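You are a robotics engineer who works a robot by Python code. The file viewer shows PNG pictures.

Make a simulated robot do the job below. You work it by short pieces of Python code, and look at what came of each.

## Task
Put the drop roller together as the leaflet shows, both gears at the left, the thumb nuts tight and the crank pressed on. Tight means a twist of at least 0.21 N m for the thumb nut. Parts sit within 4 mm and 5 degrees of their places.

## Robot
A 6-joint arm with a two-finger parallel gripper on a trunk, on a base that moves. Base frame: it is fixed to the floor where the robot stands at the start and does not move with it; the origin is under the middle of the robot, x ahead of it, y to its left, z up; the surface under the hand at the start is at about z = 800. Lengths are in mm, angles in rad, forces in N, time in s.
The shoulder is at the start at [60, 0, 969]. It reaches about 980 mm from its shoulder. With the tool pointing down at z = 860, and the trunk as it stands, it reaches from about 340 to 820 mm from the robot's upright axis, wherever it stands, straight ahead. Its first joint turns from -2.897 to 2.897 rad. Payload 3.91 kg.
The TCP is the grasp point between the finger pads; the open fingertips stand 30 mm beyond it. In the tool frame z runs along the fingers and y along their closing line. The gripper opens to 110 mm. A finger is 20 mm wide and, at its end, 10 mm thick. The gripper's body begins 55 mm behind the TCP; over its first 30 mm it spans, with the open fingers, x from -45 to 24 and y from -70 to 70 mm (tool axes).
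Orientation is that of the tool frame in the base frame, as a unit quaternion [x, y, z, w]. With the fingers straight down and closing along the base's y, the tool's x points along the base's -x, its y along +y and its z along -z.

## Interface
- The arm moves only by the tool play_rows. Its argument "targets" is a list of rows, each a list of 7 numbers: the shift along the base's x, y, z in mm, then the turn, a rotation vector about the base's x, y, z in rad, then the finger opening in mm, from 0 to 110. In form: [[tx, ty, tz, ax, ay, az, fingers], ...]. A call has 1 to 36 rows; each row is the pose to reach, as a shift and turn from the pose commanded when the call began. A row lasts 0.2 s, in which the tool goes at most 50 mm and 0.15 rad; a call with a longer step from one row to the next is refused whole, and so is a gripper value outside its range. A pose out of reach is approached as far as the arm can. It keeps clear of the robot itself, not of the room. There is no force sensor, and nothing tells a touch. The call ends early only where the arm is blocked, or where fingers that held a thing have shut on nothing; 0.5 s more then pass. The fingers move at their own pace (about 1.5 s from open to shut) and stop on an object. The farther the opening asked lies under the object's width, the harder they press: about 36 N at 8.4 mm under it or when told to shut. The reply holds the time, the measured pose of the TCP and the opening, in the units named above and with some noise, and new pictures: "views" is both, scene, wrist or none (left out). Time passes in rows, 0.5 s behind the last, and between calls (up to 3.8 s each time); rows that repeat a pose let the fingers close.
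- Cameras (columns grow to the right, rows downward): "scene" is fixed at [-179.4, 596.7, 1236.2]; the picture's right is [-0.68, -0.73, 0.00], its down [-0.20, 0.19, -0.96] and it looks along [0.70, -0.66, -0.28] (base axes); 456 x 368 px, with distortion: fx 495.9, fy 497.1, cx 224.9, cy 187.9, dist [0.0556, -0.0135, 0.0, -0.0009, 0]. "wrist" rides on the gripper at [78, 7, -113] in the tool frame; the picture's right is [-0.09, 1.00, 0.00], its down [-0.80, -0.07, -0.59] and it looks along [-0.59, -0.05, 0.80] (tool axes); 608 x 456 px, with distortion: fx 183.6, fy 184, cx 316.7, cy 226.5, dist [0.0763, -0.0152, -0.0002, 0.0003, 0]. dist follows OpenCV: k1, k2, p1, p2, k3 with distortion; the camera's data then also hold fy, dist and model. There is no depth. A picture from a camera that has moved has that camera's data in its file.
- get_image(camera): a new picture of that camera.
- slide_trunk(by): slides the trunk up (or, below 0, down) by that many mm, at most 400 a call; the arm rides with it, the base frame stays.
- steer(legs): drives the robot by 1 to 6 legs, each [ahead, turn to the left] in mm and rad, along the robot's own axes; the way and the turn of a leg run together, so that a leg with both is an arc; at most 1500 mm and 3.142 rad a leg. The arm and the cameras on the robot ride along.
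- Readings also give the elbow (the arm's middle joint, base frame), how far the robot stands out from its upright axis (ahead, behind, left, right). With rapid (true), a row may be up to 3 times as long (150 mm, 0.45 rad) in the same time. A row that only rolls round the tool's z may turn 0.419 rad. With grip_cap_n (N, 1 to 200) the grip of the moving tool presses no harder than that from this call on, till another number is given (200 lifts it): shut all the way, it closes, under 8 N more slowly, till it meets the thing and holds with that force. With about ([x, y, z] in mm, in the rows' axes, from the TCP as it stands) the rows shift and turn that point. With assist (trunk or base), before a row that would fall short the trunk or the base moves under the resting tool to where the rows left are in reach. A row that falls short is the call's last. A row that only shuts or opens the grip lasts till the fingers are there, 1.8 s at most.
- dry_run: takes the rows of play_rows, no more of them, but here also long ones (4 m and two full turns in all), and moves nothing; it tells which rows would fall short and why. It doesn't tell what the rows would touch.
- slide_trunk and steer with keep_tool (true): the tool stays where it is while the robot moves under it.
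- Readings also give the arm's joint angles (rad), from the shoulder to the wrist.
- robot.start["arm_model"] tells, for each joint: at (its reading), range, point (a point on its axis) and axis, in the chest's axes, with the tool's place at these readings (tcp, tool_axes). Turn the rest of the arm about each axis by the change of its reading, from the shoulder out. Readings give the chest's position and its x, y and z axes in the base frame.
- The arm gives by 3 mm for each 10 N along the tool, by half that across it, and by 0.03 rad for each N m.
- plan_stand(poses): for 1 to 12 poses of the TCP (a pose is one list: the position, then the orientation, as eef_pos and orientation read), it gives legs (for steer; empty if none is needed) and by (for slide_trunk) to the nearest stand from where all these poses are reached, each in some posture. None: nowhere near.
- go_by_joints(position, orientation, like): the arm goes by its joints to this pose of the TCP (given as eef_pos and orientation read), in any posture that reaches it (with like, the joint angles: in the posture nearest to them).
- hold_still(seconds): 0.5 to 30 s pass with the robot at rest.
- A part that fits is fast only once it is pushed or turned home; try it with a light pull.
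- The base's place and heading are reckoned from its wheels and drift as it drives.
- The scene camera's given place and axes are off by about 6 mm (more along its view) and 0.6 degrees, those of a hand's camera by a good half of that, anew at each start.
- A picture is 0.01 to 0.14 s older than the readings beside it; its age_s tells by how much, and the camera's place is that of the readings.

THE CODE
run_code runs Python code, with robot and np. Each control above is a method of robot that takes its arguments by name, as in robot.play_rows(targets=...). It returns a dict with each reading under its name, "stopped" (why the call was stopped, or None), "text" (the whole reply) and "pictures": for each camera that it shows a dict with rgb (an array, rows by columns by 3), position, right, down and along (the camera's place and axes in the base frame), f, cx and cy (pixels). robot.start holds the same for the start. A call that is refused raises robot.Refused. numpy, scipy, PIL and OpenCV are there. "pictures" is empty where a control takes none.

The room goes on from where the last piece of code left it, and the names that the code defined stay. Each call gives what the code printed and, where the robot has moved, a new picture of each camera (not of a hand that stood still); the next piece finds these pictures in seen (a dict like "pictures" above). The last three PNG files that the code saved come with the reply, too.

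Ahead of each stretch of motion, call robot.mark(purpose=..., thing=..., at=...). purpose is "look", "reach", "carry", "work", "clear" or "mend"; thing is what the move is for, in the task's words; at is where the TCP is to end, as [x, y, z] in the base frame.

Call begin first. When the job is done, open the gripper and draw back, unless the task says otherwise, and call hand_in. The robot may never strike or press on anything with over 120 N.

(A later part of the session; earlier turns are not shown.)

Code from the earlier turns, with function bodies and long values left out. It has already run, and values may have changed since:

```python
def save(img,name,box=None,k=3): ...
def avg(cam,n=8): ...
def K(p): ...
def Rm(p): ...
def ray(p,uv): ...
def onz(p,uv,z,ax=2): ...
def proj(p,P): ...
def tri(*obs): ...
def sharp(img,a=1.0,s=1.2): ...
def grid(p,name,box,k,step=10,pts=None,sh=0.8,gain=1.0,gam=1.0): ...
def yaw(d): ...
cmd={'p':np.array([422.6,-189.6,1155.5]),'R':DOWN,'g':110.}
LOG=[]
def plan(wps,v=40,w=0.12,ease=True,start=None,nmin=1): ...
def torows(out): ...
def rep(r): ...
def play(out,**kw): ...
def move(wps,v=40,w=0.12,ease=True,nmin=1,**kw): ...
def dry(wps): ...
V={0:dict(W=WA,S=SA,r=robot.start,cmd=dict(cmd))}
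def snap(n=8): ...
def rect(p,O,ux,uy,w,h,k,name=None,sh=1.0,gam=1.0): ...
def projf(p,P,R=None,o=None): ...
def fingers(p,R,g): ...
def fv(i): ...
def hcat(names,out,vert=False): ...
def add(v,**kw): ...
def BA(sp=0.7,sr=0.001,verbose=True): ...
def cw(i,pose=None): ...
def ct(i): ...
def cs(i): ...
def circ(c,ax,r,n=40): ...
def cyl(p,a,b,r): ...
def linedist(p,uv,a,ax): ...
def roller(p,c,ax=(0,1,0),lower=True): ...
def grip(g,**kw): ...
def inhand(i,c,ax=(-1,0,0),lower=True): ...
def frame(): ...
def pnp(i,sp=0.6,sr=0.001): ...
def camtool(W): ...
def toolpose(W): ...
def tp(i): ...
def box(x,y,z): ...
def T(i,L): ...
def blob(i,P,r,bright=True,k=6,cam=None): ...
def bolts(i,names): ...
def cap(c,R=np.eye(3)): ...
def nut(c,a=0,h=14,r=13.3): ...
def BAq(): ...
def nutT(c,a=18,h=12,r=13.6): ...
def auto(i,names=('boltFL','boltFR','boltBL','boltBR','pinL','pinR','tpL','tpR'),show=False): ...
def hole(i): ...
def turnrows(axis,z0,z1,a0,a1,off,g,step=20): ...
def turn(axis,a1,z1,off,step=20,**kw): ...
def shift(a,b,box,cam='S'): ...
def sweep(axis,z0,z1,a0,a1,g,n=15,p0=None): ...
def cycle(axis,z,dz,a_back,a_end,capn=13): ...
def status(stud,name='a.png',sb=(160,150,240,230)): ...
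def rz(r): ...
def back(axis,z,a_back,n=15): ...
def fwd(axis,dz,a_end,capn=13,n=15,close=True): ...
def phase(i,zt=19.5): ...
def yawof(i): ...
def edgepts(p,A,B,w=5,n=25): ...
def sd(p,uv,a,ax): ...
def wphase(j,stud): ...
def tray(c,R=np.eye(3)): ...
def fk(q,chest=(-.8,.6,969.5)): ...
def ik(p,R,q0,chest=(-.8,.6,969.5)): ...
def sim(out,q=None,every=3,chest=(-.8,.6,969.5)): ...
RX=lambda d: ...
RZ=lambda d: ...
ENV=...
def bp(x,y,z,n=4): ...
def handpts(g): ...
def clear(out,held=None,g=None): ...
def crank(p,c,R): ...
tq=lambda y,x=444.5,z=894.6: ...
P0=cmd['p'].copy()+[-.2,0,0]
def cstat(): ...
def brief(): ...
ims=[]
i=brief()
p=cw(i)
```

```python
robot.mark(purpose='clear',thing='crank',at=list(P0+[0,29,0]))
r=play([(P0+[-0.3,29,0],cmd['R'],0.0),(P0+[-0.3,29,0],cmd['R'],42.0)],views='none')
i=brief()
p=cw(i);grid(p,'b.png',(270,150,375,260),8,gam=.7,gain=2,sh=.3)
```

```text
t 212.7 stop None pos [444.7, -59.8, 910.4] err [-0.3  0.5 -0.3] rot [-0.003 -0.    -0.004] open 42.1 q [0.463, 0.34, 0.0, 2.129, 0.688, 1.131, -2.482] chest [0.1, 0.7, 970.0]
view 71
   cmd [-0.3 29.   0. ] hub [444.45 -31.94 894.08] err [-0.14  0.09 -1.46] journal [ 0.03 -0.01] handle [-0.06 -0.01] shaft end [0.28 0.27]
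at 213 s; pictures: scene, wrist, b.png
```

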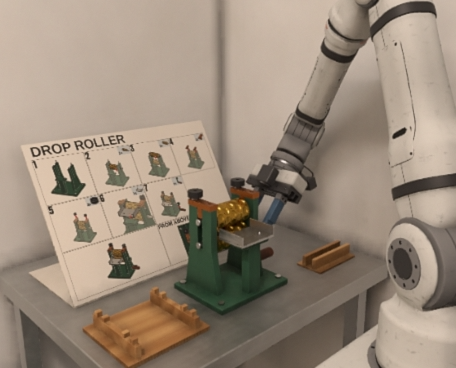

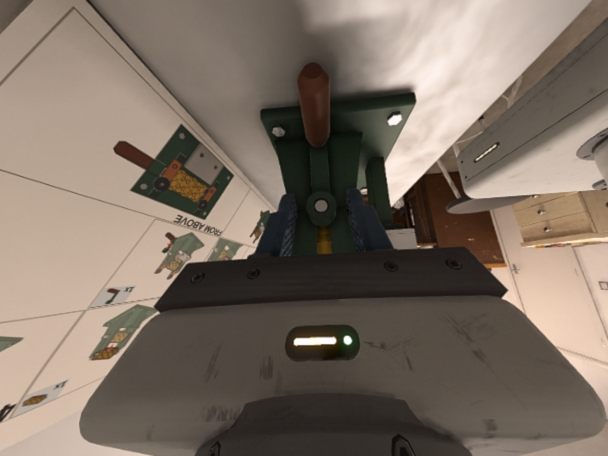

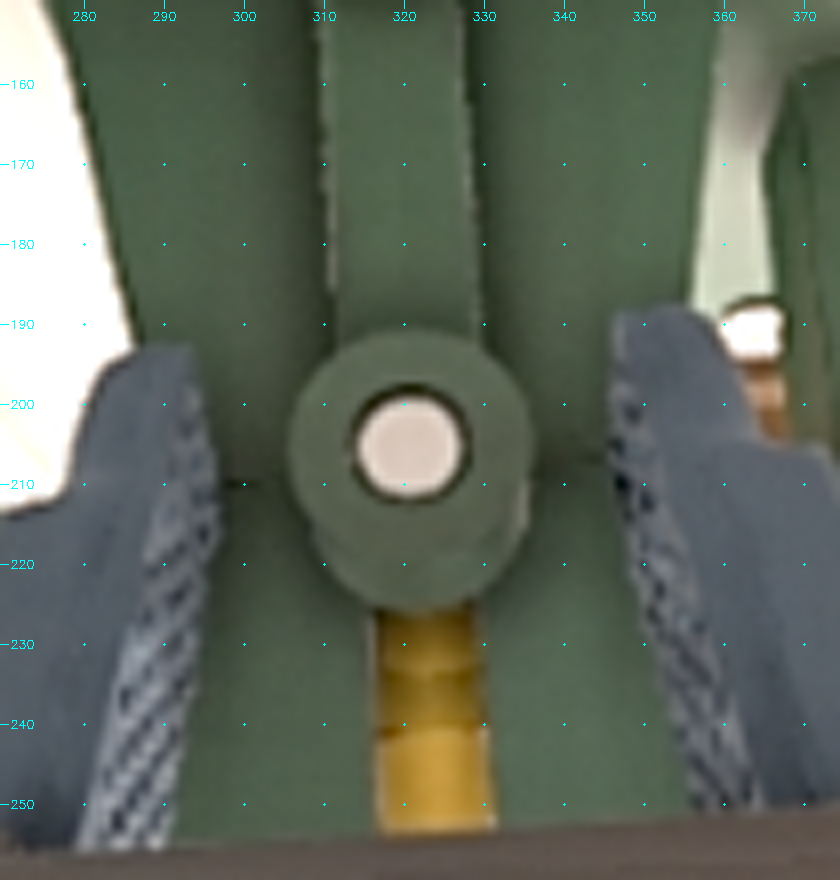

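```python
p0=cmd['p'];tz=cmd['R'].apply([0,0,1])
Rend=RX(20)*yaw(90)
print(Rend.apply([0,0,1]), (Rend*cmd['R'].inv()).as_rotvec())
outw=plan([(p0-28*tz+[0,0,4],None,42),(np.array([443,-98,985.]),RX(33)*yaw(90),60),(np.array([440,-108,1060.]),Rend,80)],v=[20,35,40],w=0.1)
for p_,R_,g_ in outw: print(p_.round(1), (p_-205*R_.apply([0,0,1])).round(0), (p_+R_.apply([78,7,-113])).round(0), round(g_))
clear(outw)
print(ENV)
print(robot.dry_run(targets=torows(outw))['text'])
```

```text
[-0.          0.34202014 -0.93969262] [-0.34763206  0.00304023 -0.00314671]
[445.  -65.7 916.3] [ 445. -197. 1073.] [ 438. -198.  953.] 42
[445.  -76.1 932.3] [ 445. -208. 1090.] [ 438. -208.  969.] 42
[444.3 -88.5 957. ] [ 444. -214. 1119.] [ 437. -219.  999.] 50
[442.9 -98.6 988. ] [ 443. -209. 1161.] [ 436. -225. 1041.] 61
[ 441.7 -104.1 1017.2] [ 442. -200. 1199.] [ 435. -226. 1081.] 69
[ 440.5 -107.6 1046.7] [ 441. -186. 1236.] [ 434. -223. 1121.] 76
[ 440. -108. 1060.] [ 440. -178. 1253.] [ 433. -220. 1140.] 80
{('hand', 'wall'): (24.5, 4), ('hand', 'cheekR'): (14.1, 0), ('hand', 'prongR'): (3.7, 0), ('hand', 'rolls'): (24.7, 0), ('hand', 'tray'): (29.4, 0), ('hand', 'shaft'): (15.0, 0)}
{'table': ([281, -278, 700], [792, 330, 799.5]), 'wall': ([-500, -400, 0], [900, -287, 2000]), 'plate': ([362, -54, 799], [493, 116, 816]), 'cheekR': ([405, -28.5, 799], [484, -14, 890]), 'prongR': ([414, -35, 890], [478, -12, 991]), 'cheekL': ([405, 73, 799], [484, 97, 991]), 'rolls': ([421, -14, 870], [468, 76, 962]), 'tray': ([358, -9.5, 902], [417, 71.5, 927]), 'post': ([369, 15, 799], [385, 47, 908]), 'shaft': ([438, -53.5, 888], [451, -28, 901]), 'rack': ([342, -250, 799], [402, -130, 827])}
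every row is in reach
at 213 s; pictures: scene, wrist
```

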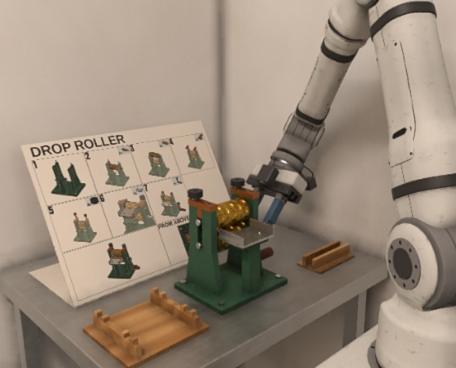

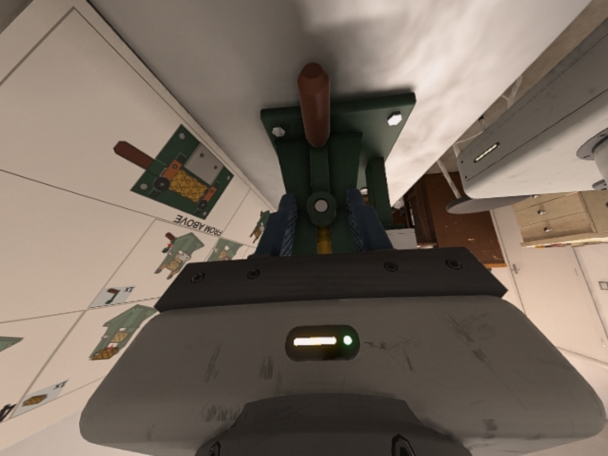

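```python
outw=plan([(p0-28*tz+[0,0,4],None,42),(np.array([443,-96,985.]),RX(32)*yaw(90),70),(np.array([440,-106,1065.]),Rend,105)],v=[20,35,40],w=0.1)
clear(outw)
robot.mark(purpose='clear',thing='crank',at=[440,-106,1065])
play(outw,views='none')
W,S=snap();i=max(V)
print('journal',shift(61,i,(194,240,203,249)),'handle',shift(61,i,(263,243,277,259)))
grid(cs(i),'c.png',(160,165,310,320),6,gam=.7)
grid(cw(i),'a.png',(240,90,400,260),6,gam=.7)
grid(cs(i),'b.png',(20,125,230,310),5,gam=.8)
```

```text
{('hand', 'wall'): (27.7, 4), ('hand', 'cheekR'): (13.9, 0), ('hand', 'prongR'): (3.7, 0), ('hand', 'rolls'): (24.7, 0), ('hand', 'tray'): (29.5, 0), ('hand', 'shaft'): (15.0, 0)}
t 214.6 stop None pos [439.9, -107.2, 1064.4] err [-0.1 -1.2 -0.6] rot [ 0.003  0.003 -0.001] open 104.8 q [0.435, 0.066, 0.0, 1.902, 0.325, 1.339, -2.105] chest [0.2, 0.7, 970.0]
view 72
journal (array([ 0.03, -0.  ]), 0.999) handle (array([-0.06,  0.07]), 0.999)
at 215 s; pictures: scene, wrist, c.png, a.png, b.png
```

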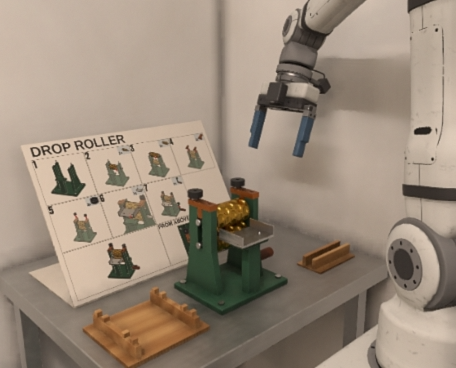

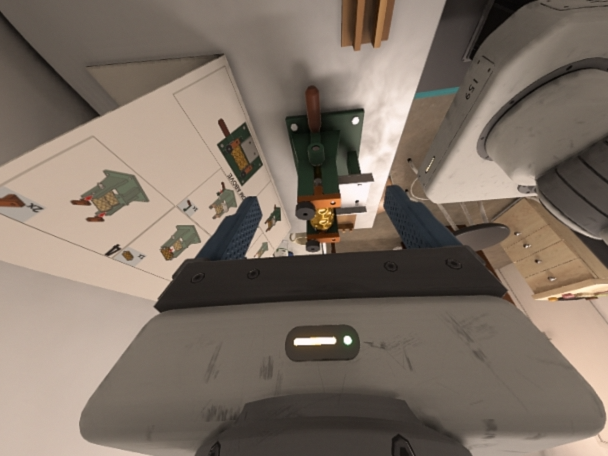

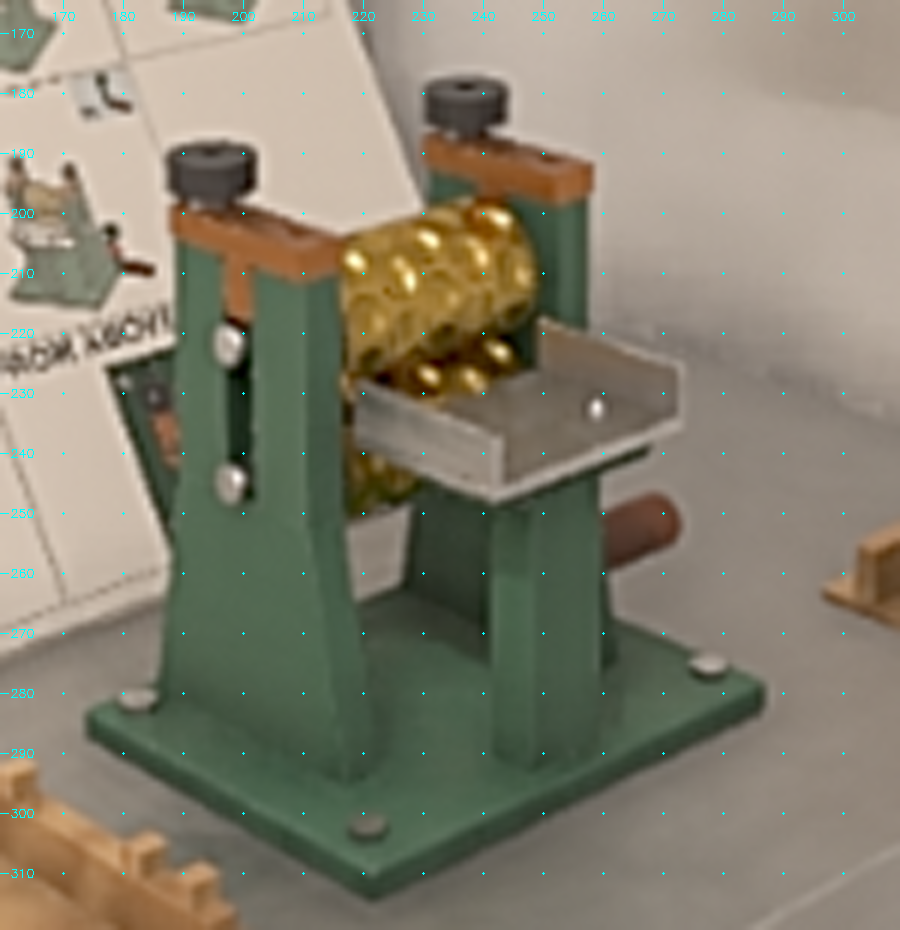

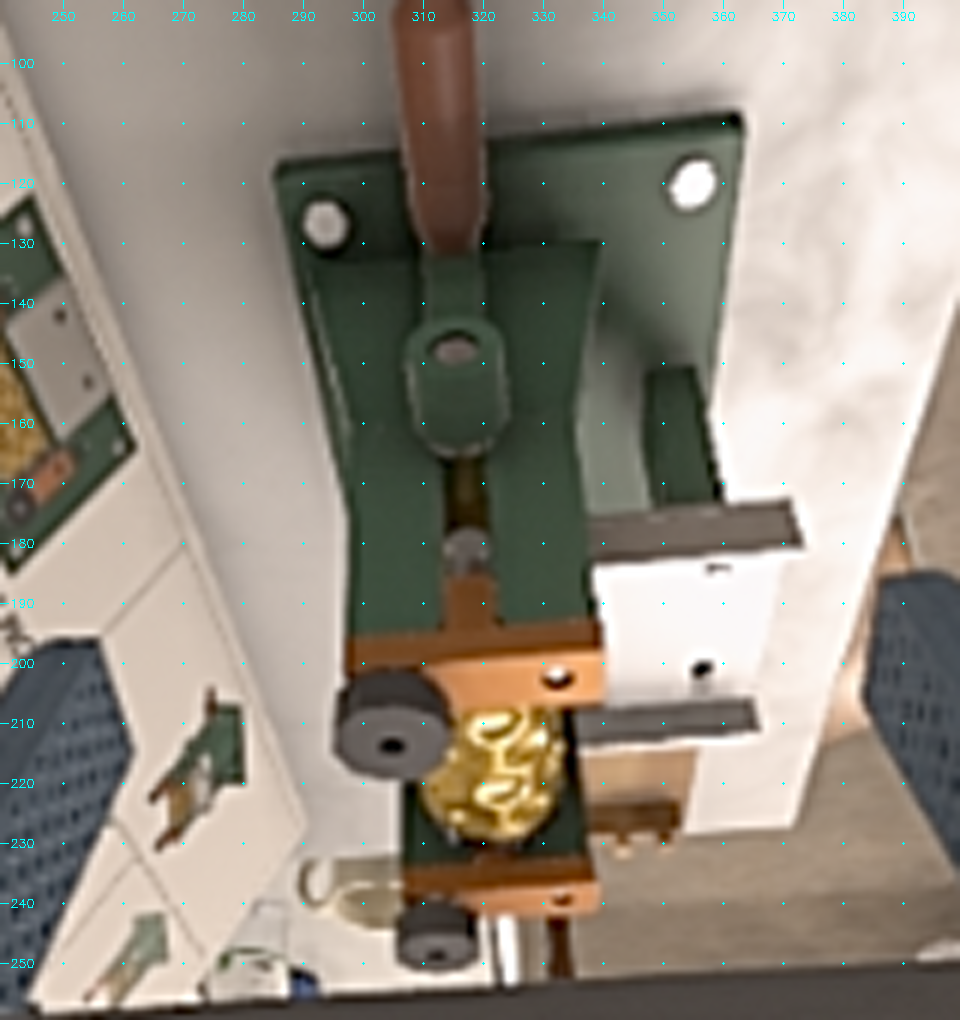

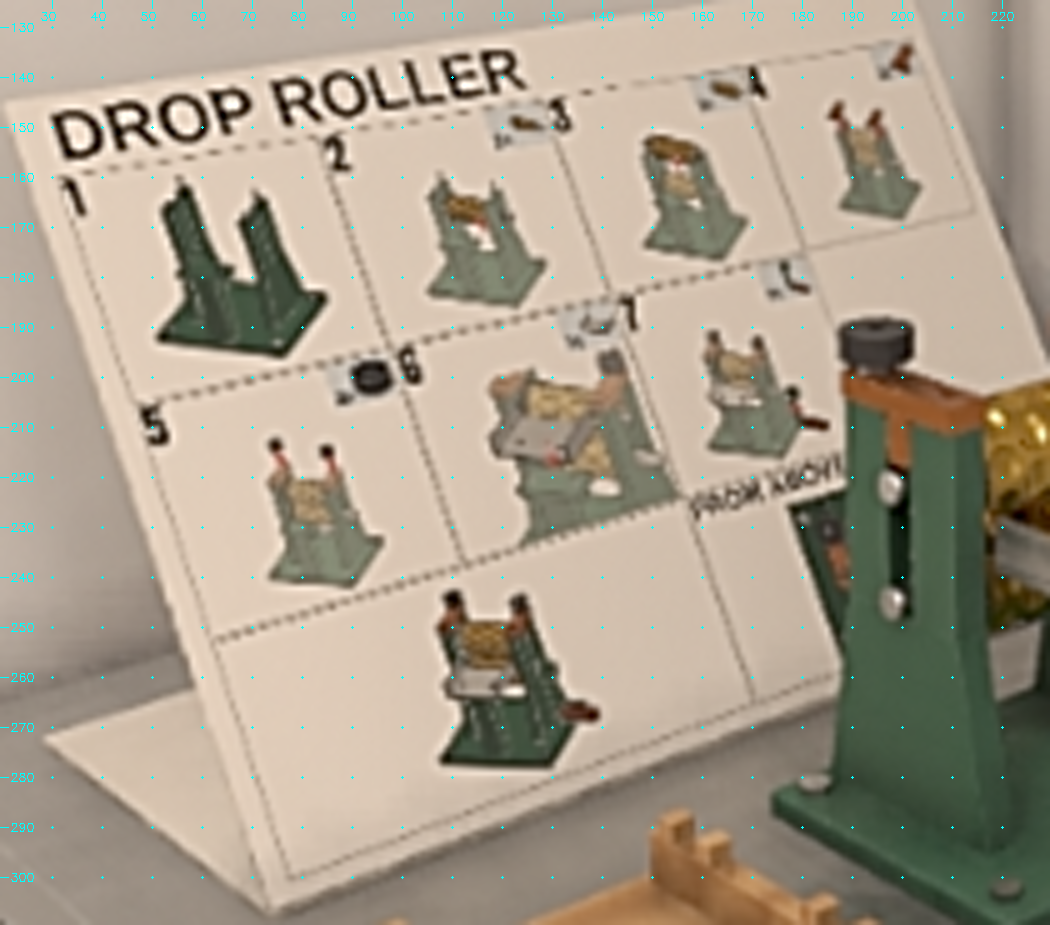

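```python
i0=min(k for k in V if 'S' in V[k])
for n,b in dict(rackL=(85,290,210,364),rackR=(296,240,356,274),leaflet=(25,132,130,200),plate=(200,295,260,316)).items():
    try: print(n,shift(i0,72,b))
    except Exception as e: print(n,e)
for n,b in dict(tray=(222,232,268,249),nutL=(186,186,216,212)).items():
    try: print(n,shift(59,72,b))
    except Exception as e: print(n,e)
from PIL import Image
a=robot.start['pictures']['scene']['rgb'];b=robot.get_image(camera='scene')['pictures']['scene']['rgb']
Image.fromarray(np.hstack([a,b]).astype(np.uint8)).resize((1824,736),Image.LANCZOS).save('a.png')
```

```text
rackL (array([-1.24, -0.32]), 0.335)
rackR (array([-0.3 ,  0.39]), 0.675)
leaflet (array([-0.,  0.]), 1.0)
plate (array([-0.15,  0.11]), 0.965)
tray (array([-0.36,  0.02]), 0.916)
nutL (array([-0.01, -0.02]), 1.0)
at 215 s; pictures: a.png
```

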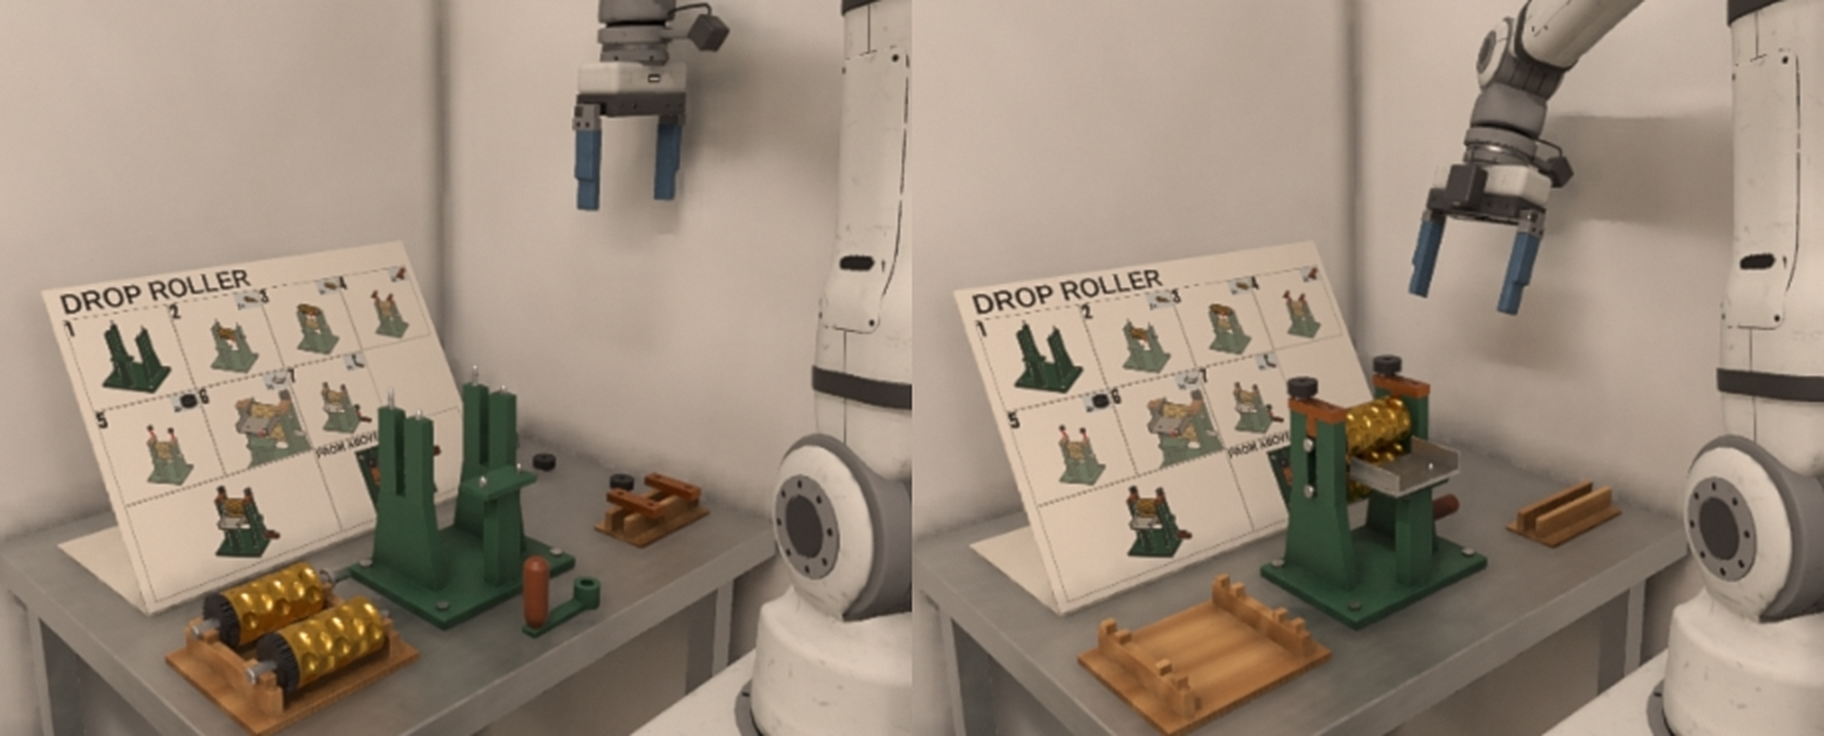

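```python
for k in (55,57,59,61,69):
    try: print(k,shift(k,72,(217,228,245,248)))
    except Exception as e: print(k,e)
grid(cs(59),'a.png',(210,210,285,262),10,gam=.7);grid(cs(72),'b.png',(210,210,285,262),10,gam=.7)
```

```text
55 (array([-0.1 ,  0.39]), 0.686)
57 (array([-0.14,  0.1 ]), 0.981)
59 (array([-0.2 ,  0.04]), 0.984)
61 (array([0.01, 0.02]), 0.999)
69 (array([0.01, 0.  ]), 0.999)
at 215 s; pictures: a.png, b.png
```

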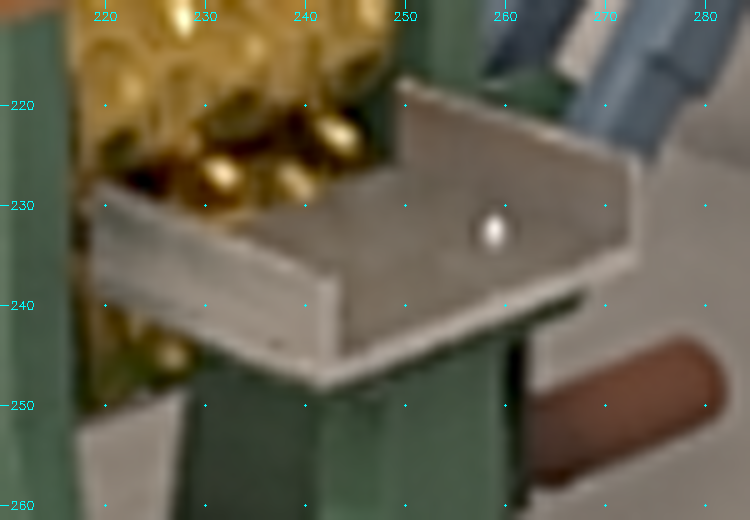

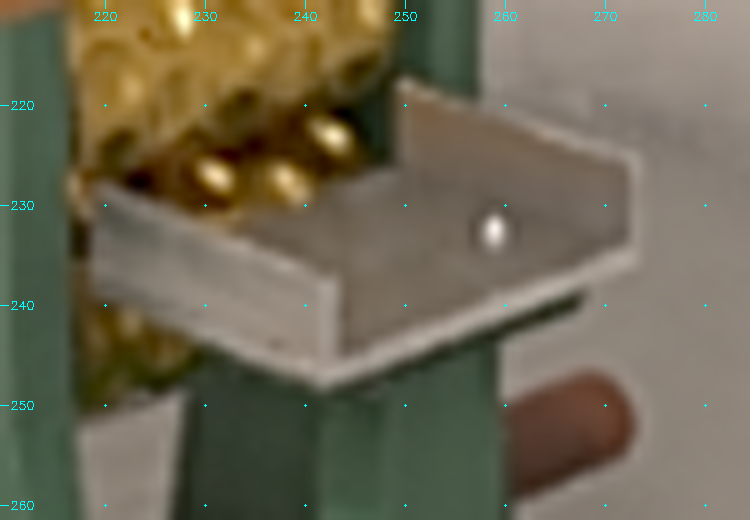

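Request:
hand_in()

```text
Handed in.
```

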